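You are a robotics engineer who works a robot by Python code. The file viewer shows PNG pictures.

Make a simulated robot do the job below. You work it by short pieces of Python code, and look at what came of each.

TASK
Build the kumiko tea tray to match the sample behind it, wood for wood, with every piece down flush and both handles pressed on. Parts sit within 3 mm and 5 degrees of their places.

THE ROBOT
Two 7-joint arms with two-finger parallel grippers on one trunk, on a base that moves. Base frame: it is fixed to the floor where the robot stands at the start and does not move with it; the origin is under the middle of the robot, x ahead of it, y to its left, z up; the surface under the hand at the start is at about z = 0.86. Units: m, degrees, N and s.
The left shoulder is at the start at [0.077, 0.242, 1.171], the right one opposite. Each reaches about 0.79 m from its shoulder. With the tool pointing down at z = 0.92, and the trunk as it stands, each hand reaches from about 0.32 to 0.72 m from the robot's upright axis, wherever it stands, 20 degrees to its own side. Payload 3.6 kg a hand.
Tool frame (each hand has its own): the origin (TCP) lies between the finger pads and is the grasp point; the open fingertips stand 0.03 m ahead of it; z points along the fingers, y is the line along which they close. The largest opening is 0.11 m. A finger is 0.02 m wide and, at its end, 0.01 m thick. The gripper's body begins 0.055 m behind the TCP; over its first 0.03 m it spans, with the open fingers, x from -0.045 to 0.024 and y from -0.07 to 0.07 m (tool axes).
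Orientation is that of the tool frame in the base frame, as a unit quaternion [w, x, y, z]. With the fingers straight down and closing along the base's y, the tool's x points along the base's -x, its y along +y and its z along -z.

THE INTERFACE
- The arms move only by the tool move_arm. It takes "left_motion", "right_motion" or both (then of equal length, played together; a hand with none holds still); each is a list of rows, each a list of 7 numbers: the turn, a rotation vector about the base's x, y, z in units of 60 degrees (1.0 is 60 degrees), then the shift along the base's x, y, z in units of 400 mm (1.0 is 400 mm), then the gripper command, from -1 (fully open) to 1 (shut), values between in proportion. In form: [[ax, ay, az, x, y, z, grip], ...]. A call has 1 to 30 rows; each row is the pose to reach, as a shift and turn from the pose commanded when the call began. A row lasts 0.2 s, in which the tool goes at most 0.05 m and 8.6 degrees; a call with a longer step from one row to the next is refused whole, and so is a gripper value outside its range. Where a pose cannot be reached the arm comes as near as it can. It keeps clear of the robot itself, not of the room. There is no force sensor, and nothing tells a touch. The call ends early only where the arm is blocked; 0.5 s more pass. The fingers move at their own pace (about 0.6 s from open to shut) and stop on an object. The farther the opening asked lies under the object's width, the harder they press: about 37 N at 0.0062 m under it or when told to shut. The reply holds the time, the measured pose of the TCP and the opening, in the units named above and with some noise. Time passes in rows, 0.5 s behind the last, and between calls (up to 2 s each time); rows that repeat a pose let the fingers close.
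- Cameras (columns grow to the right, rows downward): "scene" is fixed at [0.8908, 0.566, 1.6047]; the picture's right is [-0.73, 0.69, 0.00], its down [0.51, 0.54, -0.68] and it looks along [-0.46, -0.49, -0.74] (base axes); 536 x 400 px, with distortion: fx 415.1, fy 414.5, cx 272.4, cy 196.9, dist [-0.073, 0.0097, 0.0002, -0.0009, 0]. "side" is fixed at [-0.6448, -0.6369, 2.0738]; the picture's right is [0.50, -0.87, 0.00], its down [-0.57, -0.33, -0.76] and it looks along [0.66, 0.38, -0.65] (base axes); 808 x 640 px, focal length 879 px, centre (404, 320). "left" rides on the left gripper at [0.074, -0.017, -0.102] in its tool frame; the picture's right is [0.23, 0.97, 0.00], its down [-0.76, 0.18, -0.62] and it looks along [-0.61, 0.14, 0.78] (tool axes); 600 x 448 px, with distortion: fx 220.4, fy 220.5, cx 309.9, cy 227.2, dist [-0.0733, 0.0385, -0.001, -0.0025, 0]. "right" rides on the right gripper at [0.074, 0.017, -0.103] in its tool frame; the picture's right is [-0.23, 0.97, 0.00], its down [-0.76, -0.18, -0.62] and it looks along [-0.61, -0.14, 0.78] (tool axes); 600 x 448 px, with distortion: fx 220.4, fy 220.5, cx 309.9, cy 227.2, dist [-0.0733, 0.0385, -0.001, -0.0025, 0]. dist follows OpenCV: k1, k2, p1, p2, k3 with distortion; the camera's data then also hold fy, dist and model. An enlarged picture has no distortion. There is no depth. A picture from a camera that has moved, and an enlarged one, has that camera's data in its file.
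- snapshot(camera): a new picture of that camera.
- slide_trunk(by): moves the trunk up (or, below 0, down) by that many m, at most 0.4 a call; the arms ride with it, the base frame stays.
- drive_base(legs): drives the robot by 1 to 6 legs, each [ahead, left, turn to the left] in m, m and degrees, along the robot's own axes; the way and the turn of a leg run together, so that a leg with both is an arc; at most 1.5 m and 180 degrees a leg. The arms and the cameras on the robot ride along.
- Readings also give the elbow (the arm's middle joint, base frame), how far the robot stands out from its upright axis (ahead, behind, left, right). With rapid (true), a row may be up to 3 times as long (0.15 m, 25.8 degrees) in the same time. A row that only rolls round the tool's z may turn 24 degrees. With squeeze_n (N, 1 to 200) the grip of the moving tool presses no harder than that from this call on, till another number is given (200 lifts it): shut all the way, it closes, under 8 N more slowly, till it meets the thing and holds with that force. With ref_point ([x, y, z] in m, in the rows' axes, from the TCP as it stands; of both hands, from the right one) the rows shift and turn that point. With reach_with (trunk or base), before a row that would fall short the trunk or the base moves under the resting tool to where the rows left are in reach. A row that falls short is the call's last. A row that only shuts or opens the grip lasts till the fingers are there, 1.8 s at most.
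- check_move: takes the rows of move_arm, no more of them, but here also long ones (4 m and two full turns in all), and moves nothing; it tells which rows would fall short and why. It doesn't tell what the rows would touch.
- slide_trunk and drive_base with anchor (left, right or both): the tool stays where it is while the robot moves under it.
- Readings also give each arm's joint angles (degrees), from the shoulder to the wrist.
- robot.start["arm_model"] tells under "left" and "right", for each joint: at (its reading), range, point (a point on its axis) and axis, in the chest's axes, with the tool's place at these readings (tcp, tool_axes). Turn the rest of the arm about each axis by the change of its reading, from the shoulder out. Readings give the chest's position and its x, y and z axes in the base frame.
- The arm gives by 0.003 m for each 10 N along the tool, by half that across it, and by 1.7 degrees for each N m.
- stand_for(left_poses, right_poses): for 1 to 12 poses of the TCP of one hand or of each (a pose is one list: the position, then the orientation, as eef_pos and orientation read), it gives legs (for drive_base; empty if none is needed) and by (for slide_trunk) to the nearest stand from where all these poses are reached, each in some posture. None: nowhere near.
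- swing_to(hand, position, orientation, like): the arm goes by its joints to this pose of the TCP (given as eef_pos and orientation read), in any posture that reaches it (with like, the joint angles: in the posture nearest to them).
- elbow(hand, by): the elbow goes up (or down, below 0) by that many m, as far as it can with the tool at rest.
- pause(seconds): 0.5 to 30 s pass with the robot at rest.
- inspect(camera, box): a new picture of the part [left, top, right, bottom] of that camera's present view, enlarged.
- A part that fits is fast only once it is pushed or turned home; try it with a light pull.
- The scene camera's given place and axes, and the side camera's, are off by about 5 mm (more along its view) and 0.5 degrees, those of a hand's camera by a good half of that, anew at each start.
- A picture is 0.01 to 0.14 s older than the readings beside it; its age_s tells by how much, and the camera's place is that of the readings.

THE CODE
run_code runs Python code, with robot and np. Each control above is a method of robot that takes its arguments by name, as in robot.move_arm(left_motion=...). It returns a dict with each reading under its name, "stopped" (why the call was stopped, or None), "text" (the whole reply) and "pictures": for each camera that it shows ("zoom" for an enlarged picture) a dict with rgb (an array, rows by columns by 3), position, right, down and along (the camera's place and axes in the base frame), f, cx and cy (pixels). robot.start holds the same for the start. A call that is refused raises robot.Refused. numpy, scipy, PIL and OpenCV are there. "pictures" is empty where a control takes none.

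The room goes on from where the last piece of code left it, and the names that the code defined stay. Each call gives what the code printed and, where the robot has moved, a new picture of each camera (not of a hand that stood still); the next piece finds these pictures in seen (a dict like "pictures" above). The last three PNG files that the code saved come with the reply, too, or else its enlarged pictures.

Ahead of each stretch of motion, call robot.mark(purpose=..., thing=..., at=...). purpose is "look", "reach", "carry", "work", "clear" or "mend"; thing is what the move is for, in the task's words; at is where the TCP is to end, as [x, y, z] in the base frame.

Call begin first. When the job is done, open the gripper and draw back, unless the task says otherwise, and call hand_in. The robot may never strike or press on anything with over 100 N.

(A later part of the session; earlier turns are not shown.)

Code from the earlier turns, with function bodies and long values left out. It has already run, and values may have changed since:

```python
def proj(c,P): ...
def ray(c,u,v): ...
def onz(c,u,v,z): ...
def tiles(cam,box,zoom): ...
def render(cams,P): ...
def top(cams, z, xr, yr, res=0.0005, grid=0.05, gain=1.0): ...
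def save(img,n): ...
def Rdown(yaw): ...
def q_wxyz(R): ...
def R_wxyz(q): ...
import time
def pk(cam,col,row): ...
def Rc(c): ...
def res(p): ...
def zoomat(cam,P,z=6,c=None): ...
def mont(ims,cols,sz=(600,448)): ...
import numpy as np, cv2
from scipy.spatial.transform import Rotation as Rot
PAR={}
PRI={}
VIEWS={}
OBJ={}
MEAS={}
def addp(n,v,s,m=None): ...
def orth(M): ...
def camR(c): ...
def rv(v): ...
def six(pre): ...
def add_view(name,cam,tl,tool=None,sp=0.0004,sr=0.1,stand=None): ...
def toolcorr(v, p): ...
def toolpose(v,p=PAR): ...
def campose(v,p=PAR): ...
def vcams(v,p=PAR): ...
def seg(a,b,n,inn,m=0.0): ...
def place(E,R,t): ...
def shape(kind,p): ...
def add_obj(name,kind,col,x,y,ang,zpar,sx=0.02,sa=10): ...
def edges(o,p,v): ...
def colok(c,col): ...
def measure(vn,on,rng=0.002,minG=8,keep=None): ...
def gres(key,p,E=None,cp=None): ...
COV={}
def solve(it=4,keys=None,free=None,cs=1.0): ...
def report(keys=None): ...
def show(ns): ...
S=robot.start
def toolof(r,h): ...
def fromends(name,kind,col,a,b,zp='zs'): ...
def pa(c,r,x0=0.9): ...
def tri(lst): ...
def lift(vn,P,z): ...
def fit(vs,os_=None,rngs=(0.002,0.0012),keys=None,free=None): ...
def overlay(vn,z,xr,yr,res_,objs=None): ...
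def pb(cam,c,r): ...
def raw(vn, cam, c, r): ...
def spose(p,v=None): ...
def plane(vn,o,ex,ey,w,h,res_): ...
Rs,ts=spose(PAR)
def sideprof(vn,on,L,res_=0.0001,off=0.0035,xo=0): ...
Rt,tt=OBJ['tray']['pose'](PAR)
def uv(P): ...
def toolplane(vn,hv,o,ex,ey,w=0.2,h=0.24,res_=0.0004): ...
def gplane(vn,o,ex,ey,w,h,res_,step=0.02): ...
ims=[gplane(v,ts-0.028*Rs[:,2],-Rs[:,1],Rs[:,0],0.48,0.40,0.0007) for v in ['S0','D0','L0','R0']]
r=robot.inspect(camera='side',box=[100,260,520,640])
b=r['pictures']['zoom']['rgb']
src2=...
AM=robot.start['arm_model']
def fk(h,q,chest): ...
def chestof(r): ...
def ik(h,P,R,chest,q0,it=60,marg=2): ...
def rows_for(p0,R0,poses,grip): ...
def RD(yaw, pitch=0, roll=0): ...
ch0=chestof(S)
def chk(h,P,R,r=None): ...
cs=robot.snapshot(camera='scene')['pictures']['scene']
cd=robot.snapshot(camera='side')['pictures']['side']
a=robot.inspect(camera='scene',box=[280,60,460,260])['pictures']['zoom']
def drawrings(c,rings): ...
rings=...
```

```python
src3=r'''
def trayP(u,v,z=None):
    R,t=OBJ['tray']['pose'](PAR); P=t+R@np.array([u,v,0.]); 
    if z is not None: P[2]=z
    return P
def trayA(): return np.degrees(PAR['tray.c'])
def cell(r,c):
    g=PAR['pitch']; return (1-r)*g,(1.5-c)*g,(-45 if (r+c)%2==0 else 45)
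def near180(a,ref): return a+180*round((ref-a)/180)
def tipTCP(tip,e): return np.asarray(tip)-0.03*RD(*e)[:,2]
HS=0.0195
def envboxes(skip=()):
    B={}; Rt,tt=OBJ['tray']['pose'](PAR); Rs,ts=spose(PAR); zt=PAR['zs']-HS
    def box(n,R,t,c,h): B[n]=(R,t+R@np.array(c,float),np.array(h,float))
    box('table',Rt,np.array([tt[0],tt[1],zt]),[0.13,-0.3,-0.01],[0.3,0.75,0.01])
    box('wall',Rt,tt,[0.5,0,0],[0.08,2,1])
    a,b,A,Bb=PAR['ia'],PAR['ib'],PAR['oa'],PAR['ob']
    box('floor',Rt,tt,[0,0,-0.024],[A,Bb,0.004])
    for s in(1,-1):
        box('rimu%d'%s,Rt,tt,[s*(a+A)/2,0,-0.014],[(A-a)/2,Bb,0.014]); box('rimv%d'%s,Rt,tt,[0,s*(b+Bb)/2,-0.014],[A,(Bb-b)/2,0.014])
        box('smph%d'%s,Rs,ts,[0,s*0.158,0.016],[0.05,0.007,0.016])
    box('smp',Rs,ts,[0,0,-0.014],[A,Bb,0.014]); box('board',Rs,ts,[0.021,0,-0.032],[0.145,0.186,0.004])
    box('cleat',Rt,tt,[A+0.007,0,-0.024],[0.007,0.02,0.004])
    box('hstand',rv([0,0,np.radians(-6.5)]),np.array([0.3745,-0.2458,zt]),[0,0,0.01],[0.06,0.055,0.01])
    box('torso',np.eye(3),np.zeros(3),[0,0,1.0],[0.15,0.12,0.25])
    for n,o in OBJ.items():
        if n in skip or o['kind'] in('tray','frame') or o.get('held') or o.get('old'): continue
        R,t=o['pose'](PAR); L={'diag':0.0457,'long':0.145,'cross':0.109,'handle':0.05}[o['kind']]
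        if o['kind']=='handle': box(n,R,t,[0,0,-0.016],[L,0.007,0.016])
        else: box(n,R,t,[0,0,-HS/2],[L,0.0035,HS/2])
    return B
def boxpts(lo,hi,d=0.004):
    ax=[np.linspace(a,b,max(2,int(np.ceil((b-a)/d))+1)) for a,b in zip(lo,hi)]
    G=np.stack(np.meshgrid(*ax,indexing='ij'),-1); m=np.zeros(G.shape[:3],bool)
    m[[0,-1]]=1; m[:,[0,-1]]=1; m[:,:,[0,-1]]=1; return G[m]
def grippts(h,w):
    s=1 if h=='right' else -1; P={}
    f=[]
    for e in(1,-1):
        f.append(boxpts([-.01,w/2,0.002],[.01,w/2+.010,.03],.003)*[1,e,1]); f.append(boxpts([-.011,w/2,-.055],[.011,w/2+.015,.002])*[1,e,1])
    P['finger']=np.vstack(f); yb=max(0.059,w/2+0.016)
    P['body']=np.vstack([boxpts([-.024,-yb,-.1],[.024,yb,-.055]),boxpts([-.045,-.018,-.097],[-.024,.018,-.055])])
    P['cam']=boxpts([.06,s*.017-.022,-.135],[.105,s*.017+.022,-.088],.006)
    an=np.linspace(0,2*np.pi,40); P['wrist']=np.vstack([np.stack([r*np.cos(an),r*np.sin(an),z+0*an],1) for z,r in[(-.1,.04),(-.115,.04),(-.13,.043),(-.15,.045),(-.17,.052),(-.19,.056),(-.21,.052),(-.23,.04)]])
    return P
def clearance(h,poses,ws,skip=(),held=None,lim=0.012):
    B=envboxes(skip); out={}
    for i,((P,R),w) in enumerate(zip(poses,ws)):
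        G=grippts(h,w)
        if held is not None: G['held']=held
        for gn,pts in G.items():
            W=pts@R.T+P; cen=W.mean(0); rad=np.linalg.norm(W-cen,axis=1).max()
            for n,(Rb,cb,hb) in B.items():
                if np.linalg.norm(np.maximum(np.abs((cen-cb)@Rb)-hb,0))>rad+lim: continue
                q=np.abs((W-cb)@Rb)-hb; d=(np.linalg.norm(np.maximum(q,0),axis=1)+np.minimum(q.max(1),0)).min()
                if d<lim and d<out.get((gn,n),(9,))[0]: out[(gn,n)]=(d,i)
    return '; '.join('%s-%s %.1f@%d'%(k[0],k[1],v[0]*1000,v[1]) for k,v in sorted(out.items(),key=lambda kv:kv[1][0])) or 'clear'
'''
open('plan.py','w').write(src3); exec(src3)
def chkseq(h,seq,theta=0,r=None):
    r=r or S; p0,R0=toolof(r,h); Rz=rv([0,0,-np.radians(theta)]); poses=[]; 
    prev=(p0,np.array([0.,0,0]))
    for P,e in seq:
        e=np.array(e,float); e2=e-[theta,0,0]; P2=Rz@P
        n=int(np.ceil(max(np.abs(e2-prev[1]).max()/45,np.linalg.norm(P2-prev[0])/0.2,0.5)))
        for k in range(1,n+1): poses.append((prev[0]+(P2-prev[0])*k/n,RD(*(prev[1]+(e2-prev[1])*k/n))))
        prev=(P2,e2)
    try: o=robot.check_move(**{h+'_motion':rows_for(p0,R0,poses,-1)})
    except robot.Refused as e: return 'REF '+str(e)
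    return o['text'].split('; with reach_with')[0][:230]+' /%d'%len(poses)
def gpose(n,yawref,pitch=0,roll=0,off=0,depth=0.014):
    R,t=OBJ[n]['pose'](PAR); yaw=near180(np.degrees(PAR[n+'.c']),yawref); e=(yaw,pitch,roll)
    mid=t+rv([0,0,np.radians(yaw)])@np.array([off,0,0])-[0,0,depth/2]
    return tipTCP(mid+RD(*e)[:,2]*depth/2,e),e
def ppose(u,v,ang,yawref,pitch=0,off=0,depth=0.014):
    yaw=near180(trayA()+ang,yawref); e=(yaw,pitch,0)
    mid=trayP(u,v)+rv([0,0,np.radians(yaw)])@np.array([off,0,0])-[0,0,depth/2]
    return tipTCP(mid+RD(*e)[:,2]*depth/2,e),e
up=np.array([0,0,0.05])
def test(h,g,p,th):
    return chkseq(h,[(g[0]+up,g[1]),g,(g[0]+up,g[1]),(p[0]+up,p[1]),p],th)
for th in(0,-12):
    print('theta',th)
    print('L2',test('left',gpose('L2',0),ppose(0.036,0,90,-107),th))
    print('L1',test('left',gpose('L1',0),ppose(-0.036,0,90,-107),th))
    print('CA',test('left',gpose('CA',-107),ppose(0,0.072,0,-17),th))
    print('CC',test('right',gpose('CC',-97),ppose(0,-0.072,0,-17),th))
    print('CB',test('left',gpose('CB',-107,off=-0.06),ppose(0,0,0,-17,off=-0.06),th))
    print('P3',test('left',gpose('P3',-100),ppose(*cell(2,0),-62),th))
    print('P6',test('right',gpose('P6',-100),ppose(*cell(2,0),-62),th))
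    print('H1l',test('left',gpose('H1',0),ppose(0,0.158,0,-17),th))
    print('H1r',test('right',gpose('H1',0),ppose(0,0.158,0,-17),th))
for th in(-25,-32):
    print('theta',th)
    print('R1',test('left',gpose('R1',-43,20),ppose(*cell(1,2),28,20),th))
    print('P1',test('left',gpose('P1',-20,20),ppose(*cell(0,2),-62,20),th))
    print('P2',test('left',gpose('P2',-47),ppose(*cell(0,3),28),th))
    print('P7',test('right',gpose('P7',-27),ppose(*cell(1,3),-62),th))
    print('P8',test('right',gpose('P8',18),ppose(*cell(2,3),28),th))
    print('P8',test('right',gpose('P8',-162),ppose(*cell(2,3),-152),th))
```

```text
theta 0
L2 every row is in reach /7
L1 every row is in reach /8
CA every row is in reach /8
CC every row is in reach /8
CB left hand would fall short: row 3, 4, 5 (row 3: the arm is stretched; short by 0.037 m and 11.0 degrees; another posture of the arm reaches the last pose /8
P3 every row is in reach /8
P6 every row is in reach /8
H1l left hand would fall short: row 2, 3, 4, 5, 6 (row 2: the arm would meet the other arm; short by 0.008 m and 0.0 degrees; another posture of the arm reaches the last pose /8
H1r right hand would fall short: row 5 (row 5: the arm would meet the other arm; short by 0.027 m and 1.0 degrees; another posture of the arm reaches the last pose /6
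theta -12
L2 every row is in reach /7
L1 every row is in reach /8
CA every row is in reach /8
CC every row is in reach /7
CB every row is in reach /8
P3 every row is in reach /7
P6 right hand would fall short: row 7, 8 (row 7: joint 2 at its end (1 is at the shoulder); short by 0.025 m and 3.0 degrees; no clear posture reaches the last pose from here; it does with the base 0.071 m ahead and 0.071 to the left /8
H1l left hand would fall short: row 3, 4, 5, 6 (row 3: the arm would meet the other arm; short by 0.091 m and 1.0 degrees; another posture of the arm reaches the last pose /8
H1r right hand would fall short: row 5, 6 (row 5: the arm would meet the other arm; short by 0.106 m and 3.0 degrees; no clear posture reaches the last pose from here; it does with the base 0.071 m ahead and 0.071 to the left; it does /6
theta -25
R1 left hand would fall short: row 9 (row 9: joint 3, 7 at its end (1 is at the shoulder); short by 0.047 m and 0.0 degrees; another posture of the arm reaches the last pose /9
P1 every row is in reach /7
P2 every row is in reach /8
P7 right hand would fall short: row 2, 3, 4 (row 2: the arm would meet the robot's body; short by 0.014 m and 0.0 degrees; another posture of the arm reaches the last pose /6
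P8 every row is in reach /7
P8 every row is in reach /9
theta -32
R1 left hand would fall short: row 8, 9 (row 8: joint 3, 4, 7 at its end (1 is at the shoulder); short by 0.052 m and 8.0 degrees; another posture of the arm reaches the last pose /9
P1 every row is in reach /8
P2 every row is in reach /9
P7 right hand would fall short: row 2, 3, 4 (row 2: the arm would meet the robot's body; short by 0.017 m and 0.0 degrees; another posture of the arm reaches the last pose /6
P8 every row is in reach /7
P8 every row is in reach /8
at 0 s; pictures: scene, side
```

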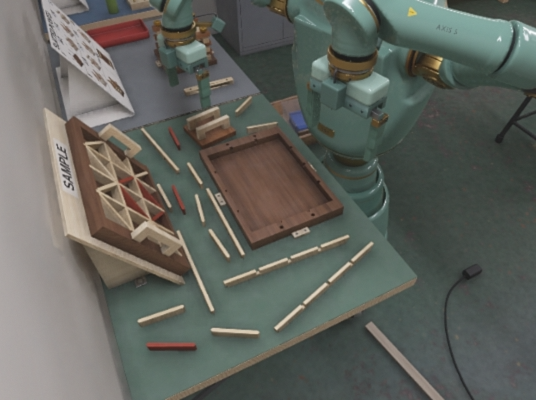

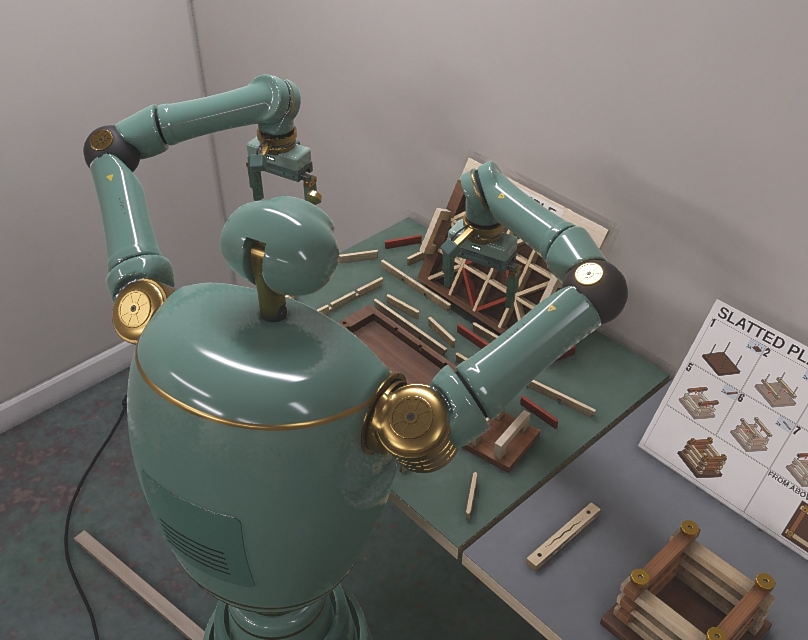

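```python
src4=r'''
def dense(start,wps):
    # state: x,y,z,yaw,pitch,roll,w ; each waypoint: (P,e,w,v,r)
    K=[np.array(start,float)]+[np.array([*a[0],*a[1],a[2]],float) for a in wps]
    V=[a[3] if len(a)>3 else 0.04 for a in wps]; Rr=[a[4] if len(a)>4 else 0.025 for a in wps]
    pts=[K[0]]; vs=[V[0]]; cur=K[0]
    for i in range(1,len(K)):
        if i<len(K)-1 and Rr[i-1]>0:
            l0=np.linalg.norm((K[i]-K[i-1])[:3])+1e-9; l1=np.linalg.norm((K[i+1]-K[i])[:3])+1e-9
            a=K[i]+(K[i-1]-K[i])*min(0.5 if i>1 else 0.8,Rr[i-1]/l0); b=K[i]+(K[i+1]-K[i])*min(0.5 if i<len(K)-2 else 0.8,Rr[i-1]/l1)
        else: a=b=K[i]
        for s in np.linspace(0,1,41)[1:]: pts.append(cur+(a-cur)*s); vs.append(V[i-1])
        if a is not b:
            for s in np.linspace(0,1,21)[1:]: pts.append((1-s)**2*a+2*s*(1-s)*K[i]+s*s*b); vs.append(V[i-1]*(1-s)+V[i]*s)
        cur=b
    pts=np.array(pts); d=np.diff(pts,axis=0)
    c=np.max([np.linalg.norm(d[:,:3],axis=1)/np.array(vs[1:]),np.linalg.norm(d[:,3:6],axis=1)/7.8,np.abs(d[:,6])/0.03],axis=0)+1e-9
    return pts,np.concatenate([[0],np.cumsum(c)])
def sample(pts,cum,N):
    if N<=2: wgt=np.ones(N)
    else:
        wgt=np.ones(N); wgt[[0,-1]]=0.4
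        if N>=7: wgt[[1,-2]]=0.8
    s=np.cumsum(wgt)/wgt.sum()*cum[-1]
    return np.stack([np.interp(s,cum,pts[:,k]) for k in range(7)],1)
def nrows(cum):
    S_=cum[-1]
    if S_<=1: return 1
    N=int(np.ceil(S_+1.2))
    return N if N<7 else int(np.ceil(S_+1.6))
def plan(N=None,**hw):
    D={h:dense(CMD[h],w) for h,w in hw.items()}
    N=N or max(nrows(c) for _,c in D.values())
    return {h:sample(*D[h],N) for h in D}
def mkrows(h,st):
    c=CMD[h]; return rows_for(c[:3],RD(*c[3:6]),[(s[:3],RD(*s[3:6])) for s in st],np.clip(1-2*st[:,6]/0.11,-1,1))
def vet(pl,skip=(),held=None,minw=0.007,lim=0.012):
    for h,st in pl.items():
        f=np.vstack([CMD[h],st]); f=np.vstack([f[:1]]+[f[i]+(f[i+1]-f[i])*np.array([[.5],[1]]) for i in range(len(f)-1)])
        print(h,len(st),'rows:',clearance(h,[(s[:3],RD(*s[3:6])) for s in f],np.maximum(f[:,6],minw),skip,held if (held is not None and CMD[h][6]<0.002) else None,lim))
    if max(len(s) for s in pl.values())<=30:
        print('check:',robot.check_move(**{h+'_motion':mkrows(h,st) for h,st in pl.items()})['text'][:300])
LAST=dict(robot.start); LOG=[]
def state(r,h):
    P,R=toolof(r,h); c=CMD[h]; e=np.degrees(cv2.Rodrigues(R@RD(*c[3:6]).T)[0].ravel())
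    return '%s: err mm %s deg %s w %.1f q %s'%(h,np.round((P-c[:3])*1000,1),np.round(e,2),r[h+'_width']*1000,np.round(r[h+'_joint angles']).astype(int))
def run(pl,**kw):
    global LAST
    N=len(next(iter(pl.values()))); parts=[slice(0,N)] if N<=30 else [slice(0,N//2),slice(N//2,N)]
    for sl in parts:
        r=robot.move_arm(**{h+'_motion':mkrows(h,st[sl]) for h,st in pl.items()},**kw); LAST=r
        for h,st in pl.items(): CMD[h]=st[sl][-1].copy()
        LOG.append(({h:CMD[h].copy() for h in CMD},{k:v for k,v in r.items() if k!='pictures'}))
        if r['stopped']: print('STOPPED',r['stopped'],r['text']); raise RuntimeError('stopped')
    for h in pl: print(state(r,h))
    return r
def mark(purpose,thing,at): robot.mark(purpose=purpose,thing=thing,at=[round(float(x),4) for x in at])
NV=[0]; STAND=[None]
def look(h,zoom=3.0,box=None):
    NV[0]+=1; n=h[0].upper()+str(NV[0])
    add_view(n,h,tiles(h,box or [0,0,600,300],zoom),toolof(LAST,h),stand=STAND[0]); return n
'''
open('mv.py','w').write(src4); exec(src4)
CMD={'left':np.array([0.4421,0.2521,1.1931,0,0,0,0.11]),'right':np.array([0.4815,-0.1362,1.1151,0,0,0,0.11])}
g,e=gpose('L2',0); gC,eC=gpose('CC',-97)
pl=plan(left=[(g+[0,0,0.06],e,0.03)],right=[(gC+[-0.02,-0.02,0.13],eC,0.03)])
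vet(pl)
mark('reach','long lattice strip',g+[0,0,0.06]); r=run(pl); print(r['text'])
```

```text
left 14 rows: clear
right 14 rows: clear
check: every row is in reach
left: err mm [-0.7  0.4 -0.3] deg [-0.02 -0.11  0.09] w 30.1 q [ 101   43  -98   95  122 -100   63]
right: err mm [-1.4 -0.1 -1. ] deg [0.01 0.16 0.  ] w 30.2 q [ 115   53 -104   99 -114  106  -72]
clock: 4.5
left_eef_pos: [0.526, 0.2267, 0.9537]
left_orientation: [0.001, 0.172, 0.985, 0.0]
left_width: 0.0301
left_joint angles: [101.4, 42.9, -98.0, 94.8, 122.0, -100.4, 62.9]
left_elbow: [0.326, 0.4329, 1.1778]
right_eef_pos: [0.5064, -0.2888, 1.023]
right_orientation: [-0.001, 0.746, 0.666, -0.001]
right_width: 0.0302
right_joint angles: [114.9, 52.7, -103.7, 98.9, -114.2, 105.9, -72.2]
right_elbow: [0.2825, -0.4717, 1.2219]
left joints allow a turn about the tool's z of: [260.0, -130.0]
right joints allow a turn about the tool's z of: [270.0, -100.0]
trunk travel left (down, up): [-0.288, 0.475]
robot x, y, heading: [0.0006, 0.0009, -0.3]
stands out: [0.58, 0.277, 0.503, 0.544]
chest position: [0.0585, 0.0001, 1.1752]
chest axes: [[0.9872, 0.0, -0.1593], [0.0, 1.0, 0.0001], [0.1593, -0.0001, 0.9872]]
at 4 s; pictures: scene, right, left, side
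```

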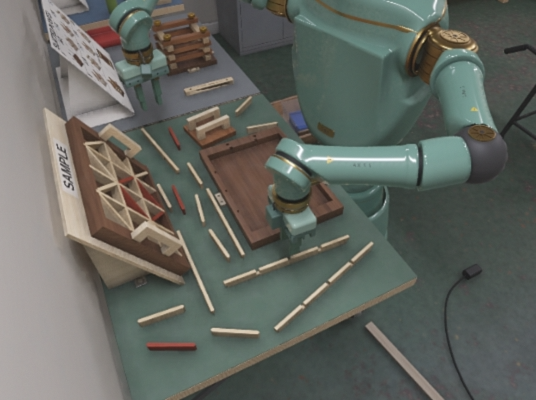

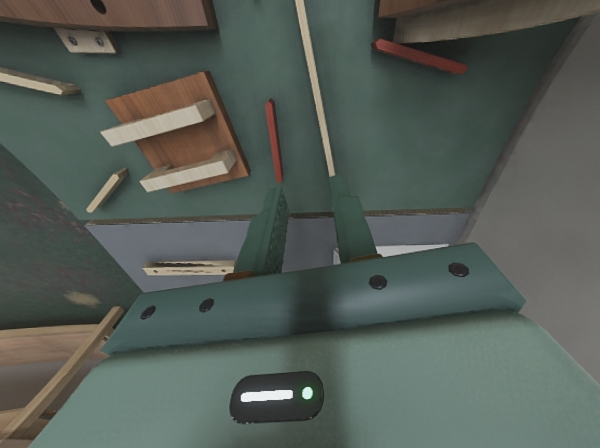

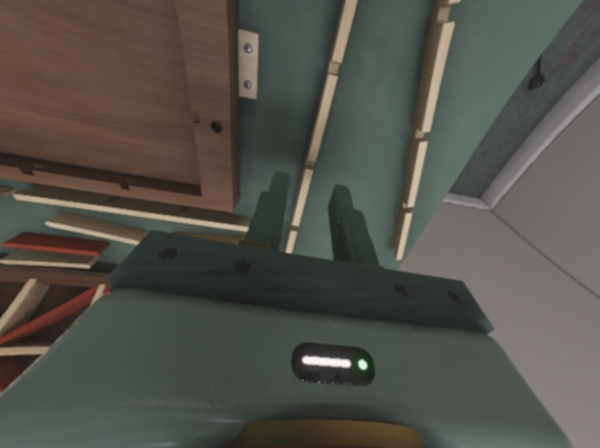

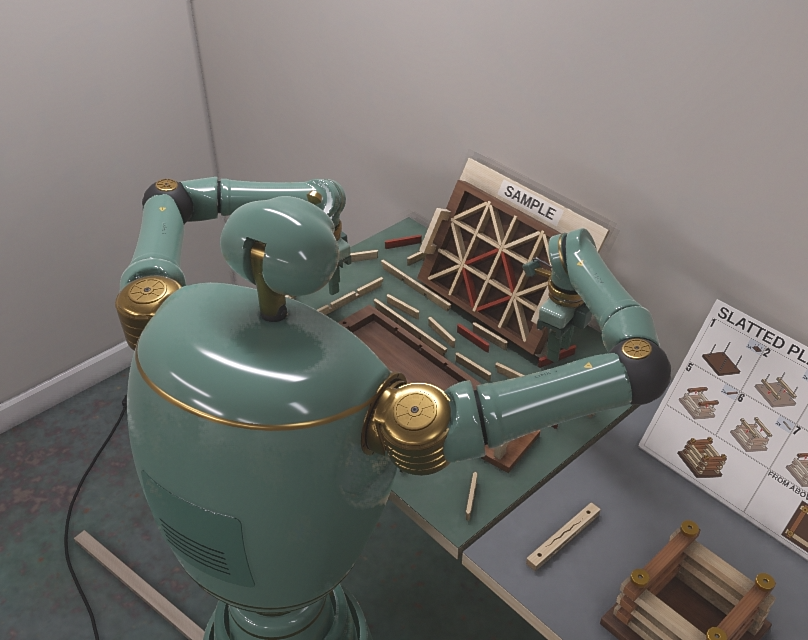

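```python
a=look('left'); b=look('right')
add_view('D1','side',tiles('side',[380,140,640,420],5))
def fitnew(vs,os_=None,rngs=(0.003,0.0015,0.001)):
    ks=[(v,o) for v in vs for o in OBJ]
    for rg in rngs:
        for vn in vs:
            for on in (os_ or [o for o in OBJ if not OBJ[o].get('old')]): measure(vn,on,rg)
        solve(3,keys=ks,free=lambda n:n.split('.')[0] in vs)
for v in(a,b):
    for n in six(v+'.'): PRI[n]=(0,PRI[n][1]*5)
fitnew([a,b,'D1'])
for v in(a,b):
    show(six(v+'.'))
    for n in six(v+'.'): PRI[n]=(0,PRI[n][1]/5)
solve(4)
report([k for k in MEAS if k[0] in(a,b)])
for v in ['left','right','L0','R0',a,b]: show(six(v+'.'))
show(['tray.x','tray.y','tray.c','zs','zr','L2.x','L2.y','L2.c','Ld','pitch','t','td'])
Rs,ts=spose(PAR); save(plane('D1',ts,-Rs[:,1],Rs[:,0],0.40,0.32,0.0005),'a.png')
save(zoomat('scene',[0.526,0.2267,1.0],4)['rgb'],'b.png')
```

```text
L1.x=0.22(0.12)  L1.y=-0.62(0.06)  L1.z=-0.29(0.14)  L1.a=-0.10(0.03)  L1.b=0.10(0.06)  L1.c=-0.01(0.02)
R2.x=-0.26(0.13)  R2.y=0.17(0.17)  R2.z=-0.22(0.16)  R2.a=-0.05(0.07)  R2.b=0.09(0.04)  R2.c=0.07(0.01)
('L1', 'tray') 91 med|r| 0.15 in 1.00
('L1', 'L2') 58 med|r| 0.15 in 1.00
('L1', 'CA') 62 med|r| 0.16 in 0.98
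('L1', 'P4') 29 med|r| 0.13 in 1.00
('L1', 'P5') 32 med|r| 0.24 in 1.00
('L1', 'smp') 22 med|r| 0.31 in 1.00
('R2', 'tray') 31 med|r| 0.09 in 1.00
('R2', 'CC') 40 med|r| 0.08 in 1.00
('R2', 'R3') 32 med|r| 0.26 in 1.00
('R2', 'R4') 32 med|r| 0.39 in 1.00
('R2', 'P7') 18 med|r| 0.17 in 1.00
('R2', 'P8') 32 med|r| 0.14 in 1.00
('R2', 'H1') 36 med|r| 0.15 in 0.97
('R2', 'H2') 36 med|r| 0.10 in 1.00
('R2', 'smp') 5 med|r| 0.28 in 1.00
left.x=-1.54(0.73)  left.y=0.71(1.20)  left.z=-3.30(1.52)  left.a=0.02(0.07)  left.b=0.11(0.09)  left.c=-0.10(0.10)
right.x=1.39(0.45)  right.y=-1.08(1.11)  right.z=2.48(1.42)  right.a=-0.11(0.08)  right.b=0.03(0.09)  right.c=-0.05(0.10)
L0.x=-0.28(0.30)  L0.y=0.20(0.30)  L0.z=0.09(0.32)  L0.a=0.06(0.07)  L0.b=-0.02(0.07)  L0.c=0.03(0.07)
R0.x=0.05(0.38)  R0.y=0.02(0.39)  R0.z=0.00(0.30)  R0.a=0.01(0.07)  R0.b=-0.02(0.08)  R0.c=-0.03(0.07)
L1.x=0.22(0.30)  L1.y=-0.27(0.30)  L1.z=-0.05(0.32)  L1.a=-0.04(0.07)  L1.b=0.05(0.07)  L1.c=0.00(0.07)
R2.x=0.01(0.38)  R2.y=0.07(0.38)  R2.z=-0.04(0.30)  R2.a=-0.01(0.08)  R2.b=0.03(0.07)  R2.c=0.04(0.07)
tray.x=399.86(0.49)  tray.y=20.83(0.48)  tray.c=-17.16(0.09)  zs=878.16(1.77)  zr=886.29(1.77)  L2.x=526.81(0.81)  L2.y=226.12(0.66)  L2.c=-19.87(0.10)  Ld=91.43(0.14)  pitch=72.05(0.10)  t=6.67(0.03)  td=6.95(0.03)
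at 4 s; pictures: a.png, b.png
```

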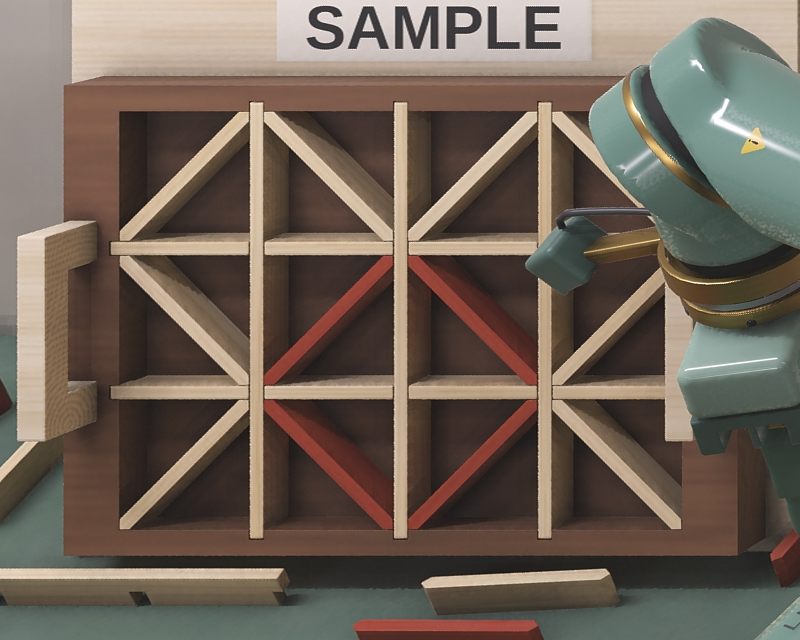

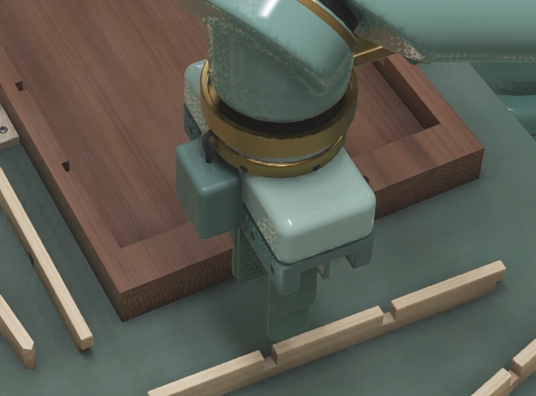

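```python
for k in list(MEAS):
    if k[0] in('L1','R2') or k[1] in('L1','R2'): MEAS.pop(k)
for o,n in(('L1','vL1'),('R2','vR2')):
    v=VIEWS.pop(o); add_view(n,v['cam'],v['tiles'],v['tool'])
for n,(x,y,c) in dict(L1=(.51219,.32161,-0.62),R2=(.59412,-.08242,72.49)).items():
    addp(n+'.x',x,.02); addp(n+'.y',y,.02); addp(n+'.c',np.radians(c),.17)
def look(h,zoom=3.0,box=None):
    NV[0]+=1; n='v'+h[0].upper()+str(NV[0])
    add_view(n,h,tiles(h,box or [0,0,600,300],zoom),toolof(LAST,h),stand=STAND[0]); return n
for vn in ['S0','D0','L0','R0','D1']:
    for on in('L1','R2'): measure(vn,on,0.0015)
fitnew(['vL1','vR2']); solve(4)
report([k for k in MEAS if k[1] in('L1','R2')])
for v in ['left','right','L0','R0','vL1','vR2']: show(six(v+'.'))
show(['tray.x','tray.y','tray.c','zs','zr','L2.x','L2.y','L2.c','Ld','pitch','t','td'])
# fingers in the hand cameras: rectify on the finger's front plane x=+0.01
ims=[]
for vn in('vL1','vR2'):
    tp,tR=toolpose(VIEWS[vn]); ims.append(gplane(vn,tp+tR@np.array([0.01,0,0.01]),-tR[:,1],-tR[:,2],0.07,0.07,0.0001,0.005))
save(np.hstack(ims),'a.png')
```

```text
('S0', 'L1') 82 med|r| 0.07 in 0.99
('S0', 'R2') 32 med|r| 0.10 in 1.00
('D0', 'L1') 3 med|r| 0.82 in 0.67
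('D0', 'R2') 30 med|r| 0.13 in 1.00
('L0', 'L1') 82 med|r| 0.18 in 1.00
('L0', 'R2') 32 med|r| 0.17 in 1.00
('R0', 'R2') 32 med|r| 0.20 in 1.00
('D1', 'R2') 32 med|r| 0.09 in 1.00
('vL1', 'L1') 63 med|r| 0.09 in 1.00
('vL1', 'R2') 32 med|r| 0.18 in 1.00
left.x=-1.43(0.87)  left.y=0.88(1.21)  left.z=-3.05(1.54)  left.a=0.02(0.07)  left.b=0.09(0.09)  left.c=-0.07(0.10)
right.x=1.41(0.45)  right.y=-1.09(1.11)  right.z=2.56(1.42)  right.a=-0.11(0.08)  right.b=0.01(0.09)  right.c=-0.02(0.10)
L0.x=-0.25(0.30)  L0.y=0.16(0.30)  L0.z=0.13(0.35)  L0.a=0.06(0.07)  L0.b=-0.02(0.07)  L0.c=0.03(0.07)
R0.x=0.07(0.39)  R0.y=0.07(0.39)  R0.z=0.02(0.31)  R0.a=0.02(0.07)  R0.b=-0.02(0.08)  R0.c=-0.03(0.07)
vL1.x=0.18(0.30)  vL1.y=-0.28(0.30)  vL1.z=-0.09(0.35)  vL1.a=-0.04(0.07)  vL1.b=0.05(0.07)  vL1.c=0.00(0.07)
vR2.x=-0.01(0.39)  vR2.y=0.08(0.39)  vR2.z=-0.06(0.31)  vR2.a=-0.01(0.08)  vR2.b=0.03(0.07)  vR2.c=0.03(0.07)
tray.x=399.99(0.54)  tray.y=20.92(0.52)  tray.c=-17.19(0.10)  zs=878.06(1.80)  zr=886.20(1.80)  L2.x=527.08(0.84)  L2.y=226.14(0.82)  L2.c=-19.91(0.10)  Ld=91.42(0.17)  pitch=72.08(0.13)  t=6.68(0.03)  td=6.96(0.03)
at 4 s; pictures: a.png
```

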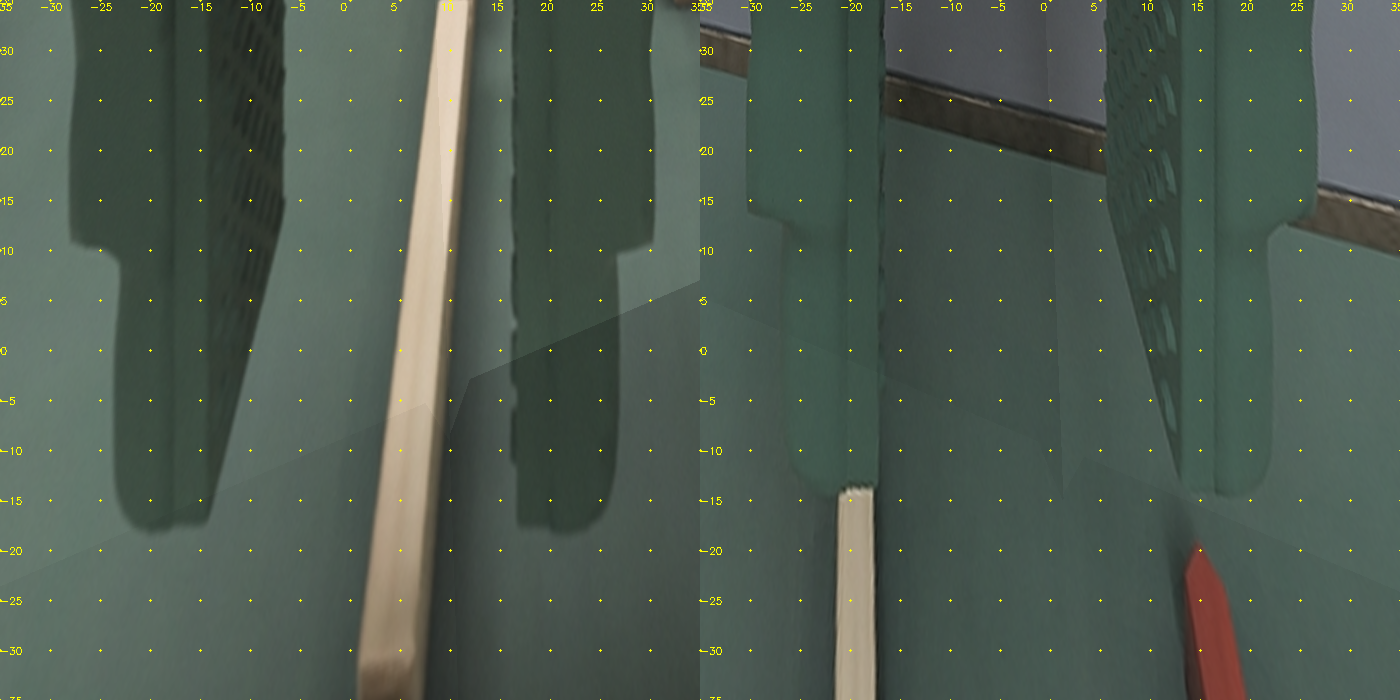

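```python
rows=[]
for vn in('L0','R0','vL1','vR2'):
    w=0.11 if vn in('L0','R0') else 0.03
    tp,tR=toolpose(VIEWS[vn]); row=[]
    for s in(1,-1):
        im=gplane(vn,tp+tR@np.array([0.01,s*w/2,0.015]),-tR[:,1],-tR[:,2],0.035,0.05,0.0001,0.005)
        g_=im.astype(float); row.append(np.clip(g_*1.5,0,255).astype(np.uint8))
    rows.append(np.hstack(row))
save(np.vstack([np.hstack(rows[:2]),np.hstack(rows[2:])]),'a.png'); print(rows[0].shape)
```

```text
(500, 700, 3)
at 4 s; pictures: a.png
```

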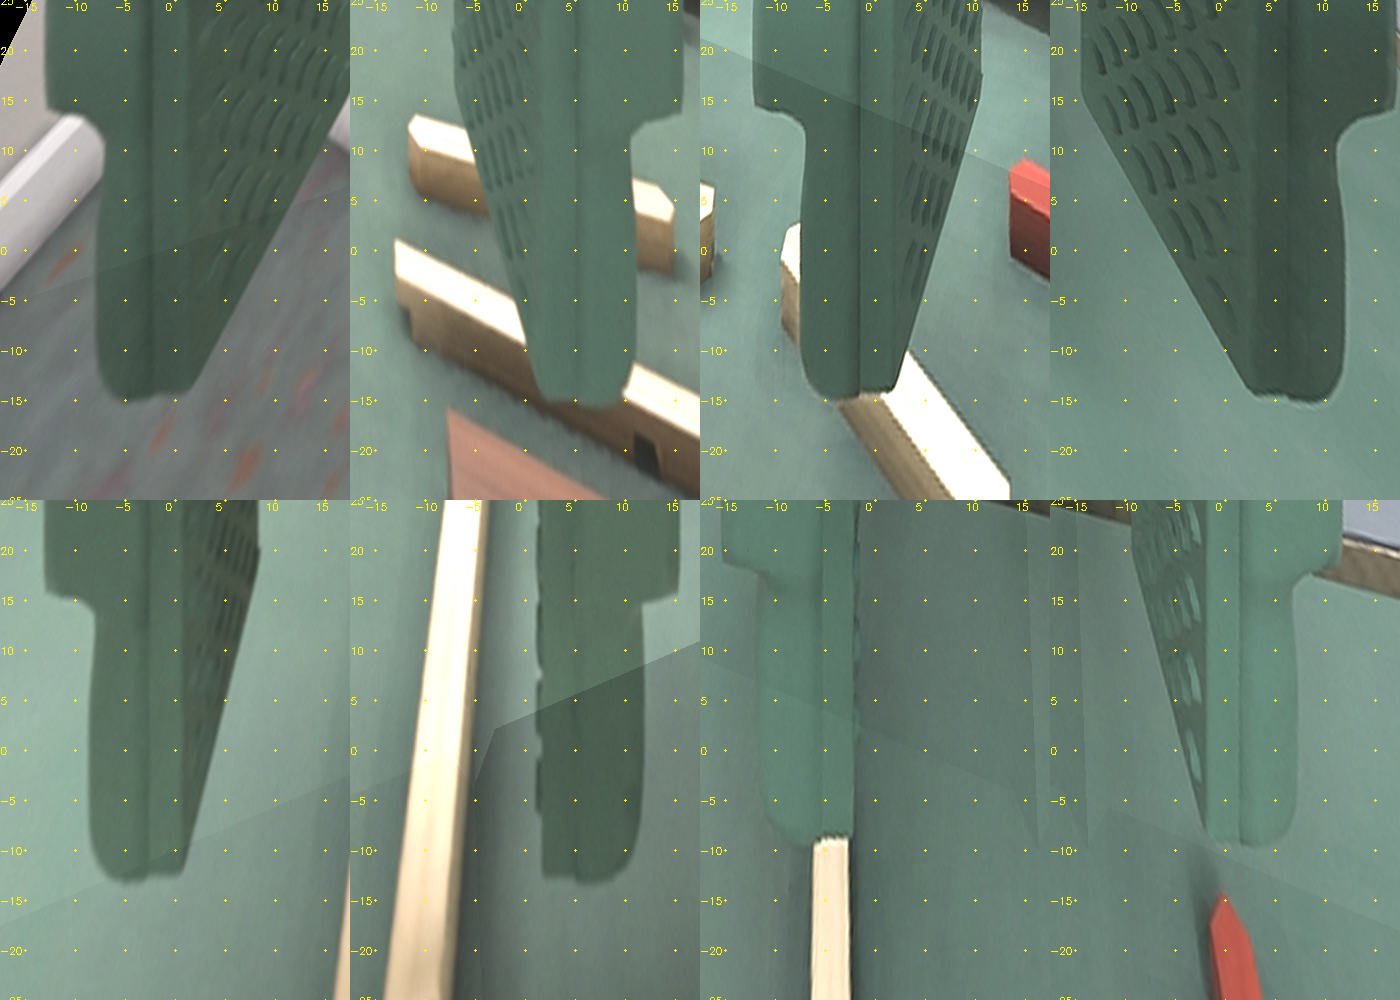

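```python
for vn in('L0','vL1','R0','vR2'):
    v=VIEWS[vn]; tp,tR=v['tool']; print(vn,np.round(tR.T@(v['pos']-tp)*1000,2),np.round((tR.T@v['R']).T.ravel(),4), np.round(v['pos'],4),np.round(tp,4), {tuple(np.round(t['position'],4)) for t in v['tiles']})
for h in('left','right'): print(LAST['pictures'][h]['position'],seen[h]['position'] if h in seen else None)
```

```text
L0 [  73.23  -16.65 -102.4 ] [ 0.226   0.9741  0.002  -0.7618  0.178  -0.6229 -0.6071  0.1392  0.7823] [0.3689 0.2353 1.2955] [0.4421 0.2521 1.1931] {(np.float64(0.3689), np.float64(0.2353), np.float64(1.2955))}
vL1 [  72.52  -17.02 -103.25] [ 0.2279  0.9737 -0.0025 -0.7621  0.1767 -0.6229 -0.6061  0.1439  0.7823] [0.4518 0.2353 1.0568] [0.526  0.2267 0.9537] {(np.float64(0.4518), np.float64(0.2353), np.float64(1.0568))}
R0 [  74.6    14.5  -102.38] [-0.2258  0.9742 -0.0016 -0.7613 -0.1775 -0.6236 -0.6077 -0.1396  0.7818] [ 0.4071 -0.1215  1.2176] [ 0.4815 -0.1362  1.1151] {(np.float64(0.4071), np.float64(-0.1215), np.float64(1.2176))}
vR2 [  71.51   18.05 -102.66] [-0.2271  0.9739 -0.0012 -0.7632 -0.1787 -0.621  -0.605  -0.1402  0.7838] [ 0.5327 -0.2198  1.1256] [ 0.5064 -0.2888  1.023 ] {(np.float64(0.5327), np.float64(-0.2198), np.float64(1.1256))}
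Traceback (most recent call last):
  File "code20", line 4, in <module>
    for h in('left','right'): print(LAST['pictures'][h]['position'],seen[h]['position'] if h in seen else None)
                                    ~~~~~~~~~~~~~~~~^^^
KeyError: 'left'
at 4 s; pictures: none, as the robot has not moved
```

```python
FP={'L0':(0.1101,[(1.4,-14.2),(1.5,-15.0)]),'R0':(0.1103,[(2.0,-14.1),(2.6,-14.5)]),'vL1':(0.0301,[(0.9,-12.3),(1.7,-12.4)]),'vR2':(0.0302,[(-2.2,-8.7),(-1.6,-9.2)])}
FM=[]
for vn,(w,pp) in FP.items():
    v=VIEWS[vn]; tp,tR=toolpose(v); pos,R=campose(v); wn=0.11 if w>0.1 else 0.03
    for s,(a,b) in zip((1,-1),pp):
        Q=R.T@(tp+tR@np.array([0.01,s*wn/2-a/1000,0.015-b/1000])-pos); FM.append((v['cam'],s,wn,Q[:2]/Q[2]))
src5=r'''
HE0={'left':(np.array([0.074,-0.017,-0.102]),orth(np.array([[0.227,0.974,0],[-0.762,0.1775,-0.623],[-0.6066,0.1413,0.7823]]).T)),
     'right':(np.array([0.074,0.017,-0.103]),orth(np.array([[-0.227,0.974,0],[-0.762,-0.1775,-0.623],[-0.6066,-0.1413,0.7823]]).T))}
def he(h,p):
    e=[p[n] for n in six('he'+h+'.')]; return HE0[h][0]+np.array(e[:3]),HE0[h][1]@rv(e[3:])
def campose(v,p=PAR,stand=True):
    e=[p[n] for n in six(v['cam']+'.')]
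    pos=v['pos']+v['R']@np.array(e[:3]); R=v['R']@rv(e[3:])
    if v['cam'] in('left','right'):
        w=[p[n] for n in six('w'+v['cam']+'.')]; d=[p[n] for n in six(v['name']+'.')]
        pos=pos+np.array(w[:3])+np.array(d[:3]); R=rv(np.array(w[3:])+np.array(d[3:]))@R
        if v['stand'] and stand:
            Rs,ts=standT(v['stand'],p); pos=Rs@pos+ts; R=Rs@R
    return pos,R
def standT(s,p=PAR):
    Rs=rv([0,0,p[s+'.c']]); o=np.array([0.4,0,0]); return Rs,o-Rs@o+np.array([p[s+'.x'],p[s+'.y'],0])
def toolpose(v,p=PAR,stand=True):
    v=VIEWS[v] if isinstance(v,str) else v
    pos,R=campose(v,p,stand); t,Rh=he(v['cam'],p); Rt=R@Rh.T; return pos-Rt@t,Rt
EXTRA={}
def add_view(name,cam,tl,tool=None,sp=0.00025,sr=0.05,stand=None):
    v=dict(name=name,cam=cam,tiles=tl,pos=np.array(tl[0]['position'],float),R=camR(tl[0]),tool=tool,stand=stand)
    v['par']=six(cam+'.')
    if cam in('left','right'):
        v['par']=v['par']+six(name+'.')+six('w'+cam+'.')
        for i,n in enumerate(six(name+'.')): addp(n,0,sp if i<3 else np.radians(sr))
        def f(p,v=v):
            P,R=toolpose(v,p,False); return np.concatenate([(P-v['tool'][0])/0.0005,cv2.Rodrigues(R@v['tool'][1].T)[0].ravel()/np.radians(0.12)])
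        EXTRA[name]=(list(v['par'])+six('he'+cam+'.'),f)
        if stand: v['par']=v['par']+[stand+'.x',stand+'.y',stand+'.c']
    VIEWS[name]=v; return v
def solve(it=4,keys=None,free=None,cs=1.0):
    keys=list(MEAS) if keys is None else [k for k in keys if k in MEAS]
    vs={k[0] for k in keys}; ex=[e for n,e in EXTRA.items() if n in vs or n not in VIEWS]
    names={n for k in keys for n in VIEWS[k[0]]['par']+OBJ[k[1]]['par']}|{n for e in ex for n in e[0]}
    names=sorted(n for n in names if free is None or free(n)); ix={n:i for i,n in enumerate(names)}
    for _ in range(it):
        H=np.diag([1/PRI[n][1]**2 for n in names]); b=np.array([(PAR[n]-PRI[n][0])/PRI[n][1]**2 for n in names]); cpc={}
        for k in keys:
            v=VIEWS[k[0]]; o=OBJ[k[1]]; pn=[n for n in dict.fromkeys(v['par']+o['par']) if n in ix]
            if not pn: continue
            if k[0] not in cpc:
                d={None:campose(v)}
                for n in v['par']:
                    if n in ix: x=PAR[n]; PAR[n]=x+1e-6; d[n]=campose(v); PAR[n]=x
                cpc[k[0]]=d
            cp=cpc[k[0]]; E=edges(o,PAR,v); r=gres(k,PAR,E,cp[None]); J=np.zeros((len(r),len(pn)))
            for j,n in enumerate(pn):
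                if n in o['par']:
                    ck=(k[1],n) if not o.get('held') else (k,n)
                    if ck not in cpc: x=PAR[n]; PAR[n]=x+1e-6; cpc[ck]=edges(o,PAR,v); PAR[n]=x
                    En=cpc[ck]
                else: En=E
                J[:,j]=(gres(k,PAR,En,cp.get(n,cp[None]))-r)/1e-6
            w=1/(1+(r/cs)**2)*MEAS[k].get('w',1.0); ii=[ix[n] for n in pn]
            H[np.ix_(ii,ii)]+=J.T@(J*w[:,None]); b[ii]+=J.T@(w*r)
        for pl_,f in ex:
            pn=[n for n in pl_ if n in ix]
            if not pn: continue
            r=f(PAR); J=np.zeros((len(r),len(pn)))
            for j,n in enumerate(pn): x=PAR[n]; PAR[n]=x+1e-6; J[:,j]=(f(PAR)-r)/1e-6; PAR[n]=x
            ii=[ix[n] for n in pn]; H[np.ix_(ii,ii)]+=J.T@J; b[ii]+=J.T@r
        d=-np.linalg.solve(H,b)
        for n,x in zip(names,d): PAR[n]+=x
    C=np.linalg.inv(H)
    for n in names: COV[n]=np.sqrt(C[ix[n],ix[n]])
def fingres(p):
    out=[]
    for h,s,w,m in FM:
        t,R=he(h,p); Q=R.T@(np.array([p['fx'],s*(w/2+p['fe']),p['fz']])-t); out+=list((Q[:2]/Q[2]-m)*Q[2]/0.0002)
    return np.array(out)
'''
open('kit2.py','w').write(src5); exec(src5)
for h in('left','right'):
    for i,n in enumerate(six('he'+h+'.')): addp(n,0,0.003 if i<3 else np.radians(0.3))
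    for i,n in enumerate(six('w'+h+'.')): addp(n,0,0.0025 if i<3 else np.radians(0.15))
addp('fx',0.01,0.0007); addp('fz',0.03,0.001); addp('fe',0,0.0004)
EXTRA['fing']=(six('heleft.')+six('heright.')+['fx','fz','fe'],fingres)
for vn in FP: v=VIEWS[vn]; add_view(vn,v['cam'],v['tiles'],v['tool'])
t0=time.time(); solve(5); print(time.time()-t0)
for v in ['left','wleft','heleft','right','wright','heright','L0','R0','vL1','vR2']: show(six(v+'.'))
show(['tray.x','tray.y','tray.c','zs','zr','L2.x','L2.y','L2.c','Ld','pitch','t','td','fx','fz','fe'])
print(np.round(fingres(PAR),1))
for vn in FP: print(vn,np.round(EXTRA[vn][1](PAR)*[.5,.5,.5,.12,.12,.12],2))
def actual(vn):
    v=VIEWS[vn]; P,R=toolpose(v); c=CMD[v['cam']]; return np.round((P-c[:3])*1000,2),np.round(np.degrees(cv2.Rodrigues(R@RD(*c[3:6]).T)[0].ravel()),2)
print(actual('vL1'),actual('vR2'))
```

```text
1.1826953887939453
left.x=-0.47(1.01)  left.y=0.56(1.37)  left.z=-2.46(1.80)  left.a=-0.07(0.11)  left.b=0.06(0.12)  left.c=-0.10(0.13)
wleft.x=-0.66(1.03)  wleft.y=0.36(1.00)  wleft.z=1.05(1.98)  wleft.a=0.04(0.11)  wleft.b=0.10(0.11)  wleft.c=0.05(0.13)
heleft.x=0.47(0.46)  heleft.y=-0.52(0.27)  heleft.z=-4.28(0.90)  heleft.a=0.03(0.09)  heleft.b=0.13(0.09)  heleft.c=-0.14(0.08)
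right.x=1.03(0.32)  right.y=-0.48(1.26)  right.z=1.68(1.58)  right.a=-0.15(0.06)  right.b=0.04(0.09)  right.c=-0.03(0.11)
wright.x=-0.13(0.45)  wright.y=2.53(0.44)  wright.z=-0.81(1.96)  wright.a=0.00(0.06)  wright.b=0.04(0.06)  wright.c=0.02(0.13)
heright.x=-0.39(0.44)  heright.y=1.15(0.25)  heright.z=3.00(0.89)  heright.a=-0.09(0.09)  heright.b=0.11(0.09)  heright.c=-0.06(0.08)
L0.x=0.03(0.23)  L0.y=0.02(0.24)  L0.z=-0.08(0.21)  L0.a=0.05(0.04)  L0.b=-0.01(0.04)  L0.c=0.02(0.04)
R0.x=0.01(0.25)  R0.y=0.02(0.25)  R0.z=-0.03(0.20)  R0.a=0.01(0.05)  R0.b=-0.00(0.05)  R0.c=-0.03(0.04)
vL1.x=-0.03(0.23)  vL1.y=-0.02(0.24)  vL1.z=0.09(0.21)  vL1.a=-0.04(0.04)  vL1.b=0.02(0.04)  vL1.c=-0.01(0.04)
vR2.x=-0.01(0.25)  vR2.y=0.00(0.25)  vR2.z=0.02(0.20)  vR2.a=-0.00(0.05)  vR2.b=0.01(0.05)  vR2.c=0.03(0.04)
tray.x=399.54(0.38)  tray.y=22.77(0.29)  tray.c=-17.15(0.06)  zs=878.92(0.94)  zr=887.05(0.94)  L2.x=526.24(0.51)  L2.y=227.71(0.33)  L2.c=-19.86(0.06)  Ld=91.25(0.11)  pitch=71.94(0.08)  t=6.67(0.03)  td=6.95(0.03)  fx=9.69(0.42)  fz=30.21(0.84)  fe=0.80(0.13)
[-0.3 -0.3 -1.   0.7 -0.1 -0.5 -0.4  0.2  0.7 -0.   0.1 -0.2 -1.2 -0.1
  1.6  0.2]
L0 [-0.28  0.42 -0.6  -0.03 -0.03 -0.06]
R0 [-0.08 -0.21  0.04  0.03 -0.09 -0.01]
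vL1 [0.16 0.04 0.36 0.11 0.01 0.03]
vR2 [ 0.26 -0.41  0.18  0.06 -0.01 -0.02]
(array([-0.54,  0.42,  0.07]), array([ 0.09, -0.1 ,  0.12])) (array([-1.15, -0.53, -0.8 ]), array([ 0.07,  0.16, -0.02]))
at 4 s; pictures: none, as the robot has not moved
```

```python
OFF={'left':np.array([-0.0005,0.0004,0,0,0,0]),'right':np.array([-0.0008,-0.0004,-0.0005,0,0,0])}
def W(h,P,e,w,v=0.04,r=0.025): return (np.asarray(P)-OFF[h][:3],np.array(e,float)-OFF[h][3:],w,v,r)
def setgrip(h,w,**kw):
    st=CMD[h].copy(); st[6]=w; return run({h:st[None]},**kw)
Z=np.array([0,0,1.])
def heldpts(kind,g,e,n):
    R,t=OBJ[n]['pose'](PAR); L={'diag':0.0457,'long':0.145,'cross':0.109,'handle':0.05}[kind]
    P=boxpts([-L,-.0035,-HS],[L,.0035,0]) if kind!='handle' else np.vstack([boxpts([-L,-.007,-.032],[L,.007,0])]+[boxpts([s*.04-.004,-.004,-.047],[s*.04+.004,.004,-.032]) for s in(1,-1)])
    return (P@R.T+t-g)@RD(*e)
h='left'; g,e=gpose('L2',0)
pl=plan(left=[W(h,g,e,0.03,0.02)]); vet(pl,skip=['L2'])
mark('reach','long lattice strip',g); run(pl); r=setgrip(h,0)
vg=look(h)
assert 0.003<r['left_width']<0.009
```

```text
left 5 rows: finger-table 5.5@10
check: every row is in reach
left: err mm [-0.9 -0.3  1.1] deg [-0.02 -0.11  0.05] w 30.1 q [ 94  42 -98  93 114 -94  60]
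left: err mm [-1.2 -0.5  1.4] deg [ 0.11 -0.02  0.05] w 6.3 q [ 94  42 -98  93 114 -94  60]
at 7 s; pictures: scene, left, side, 209_zoom.png, 210_zoom.png, 211_zoom.png
```

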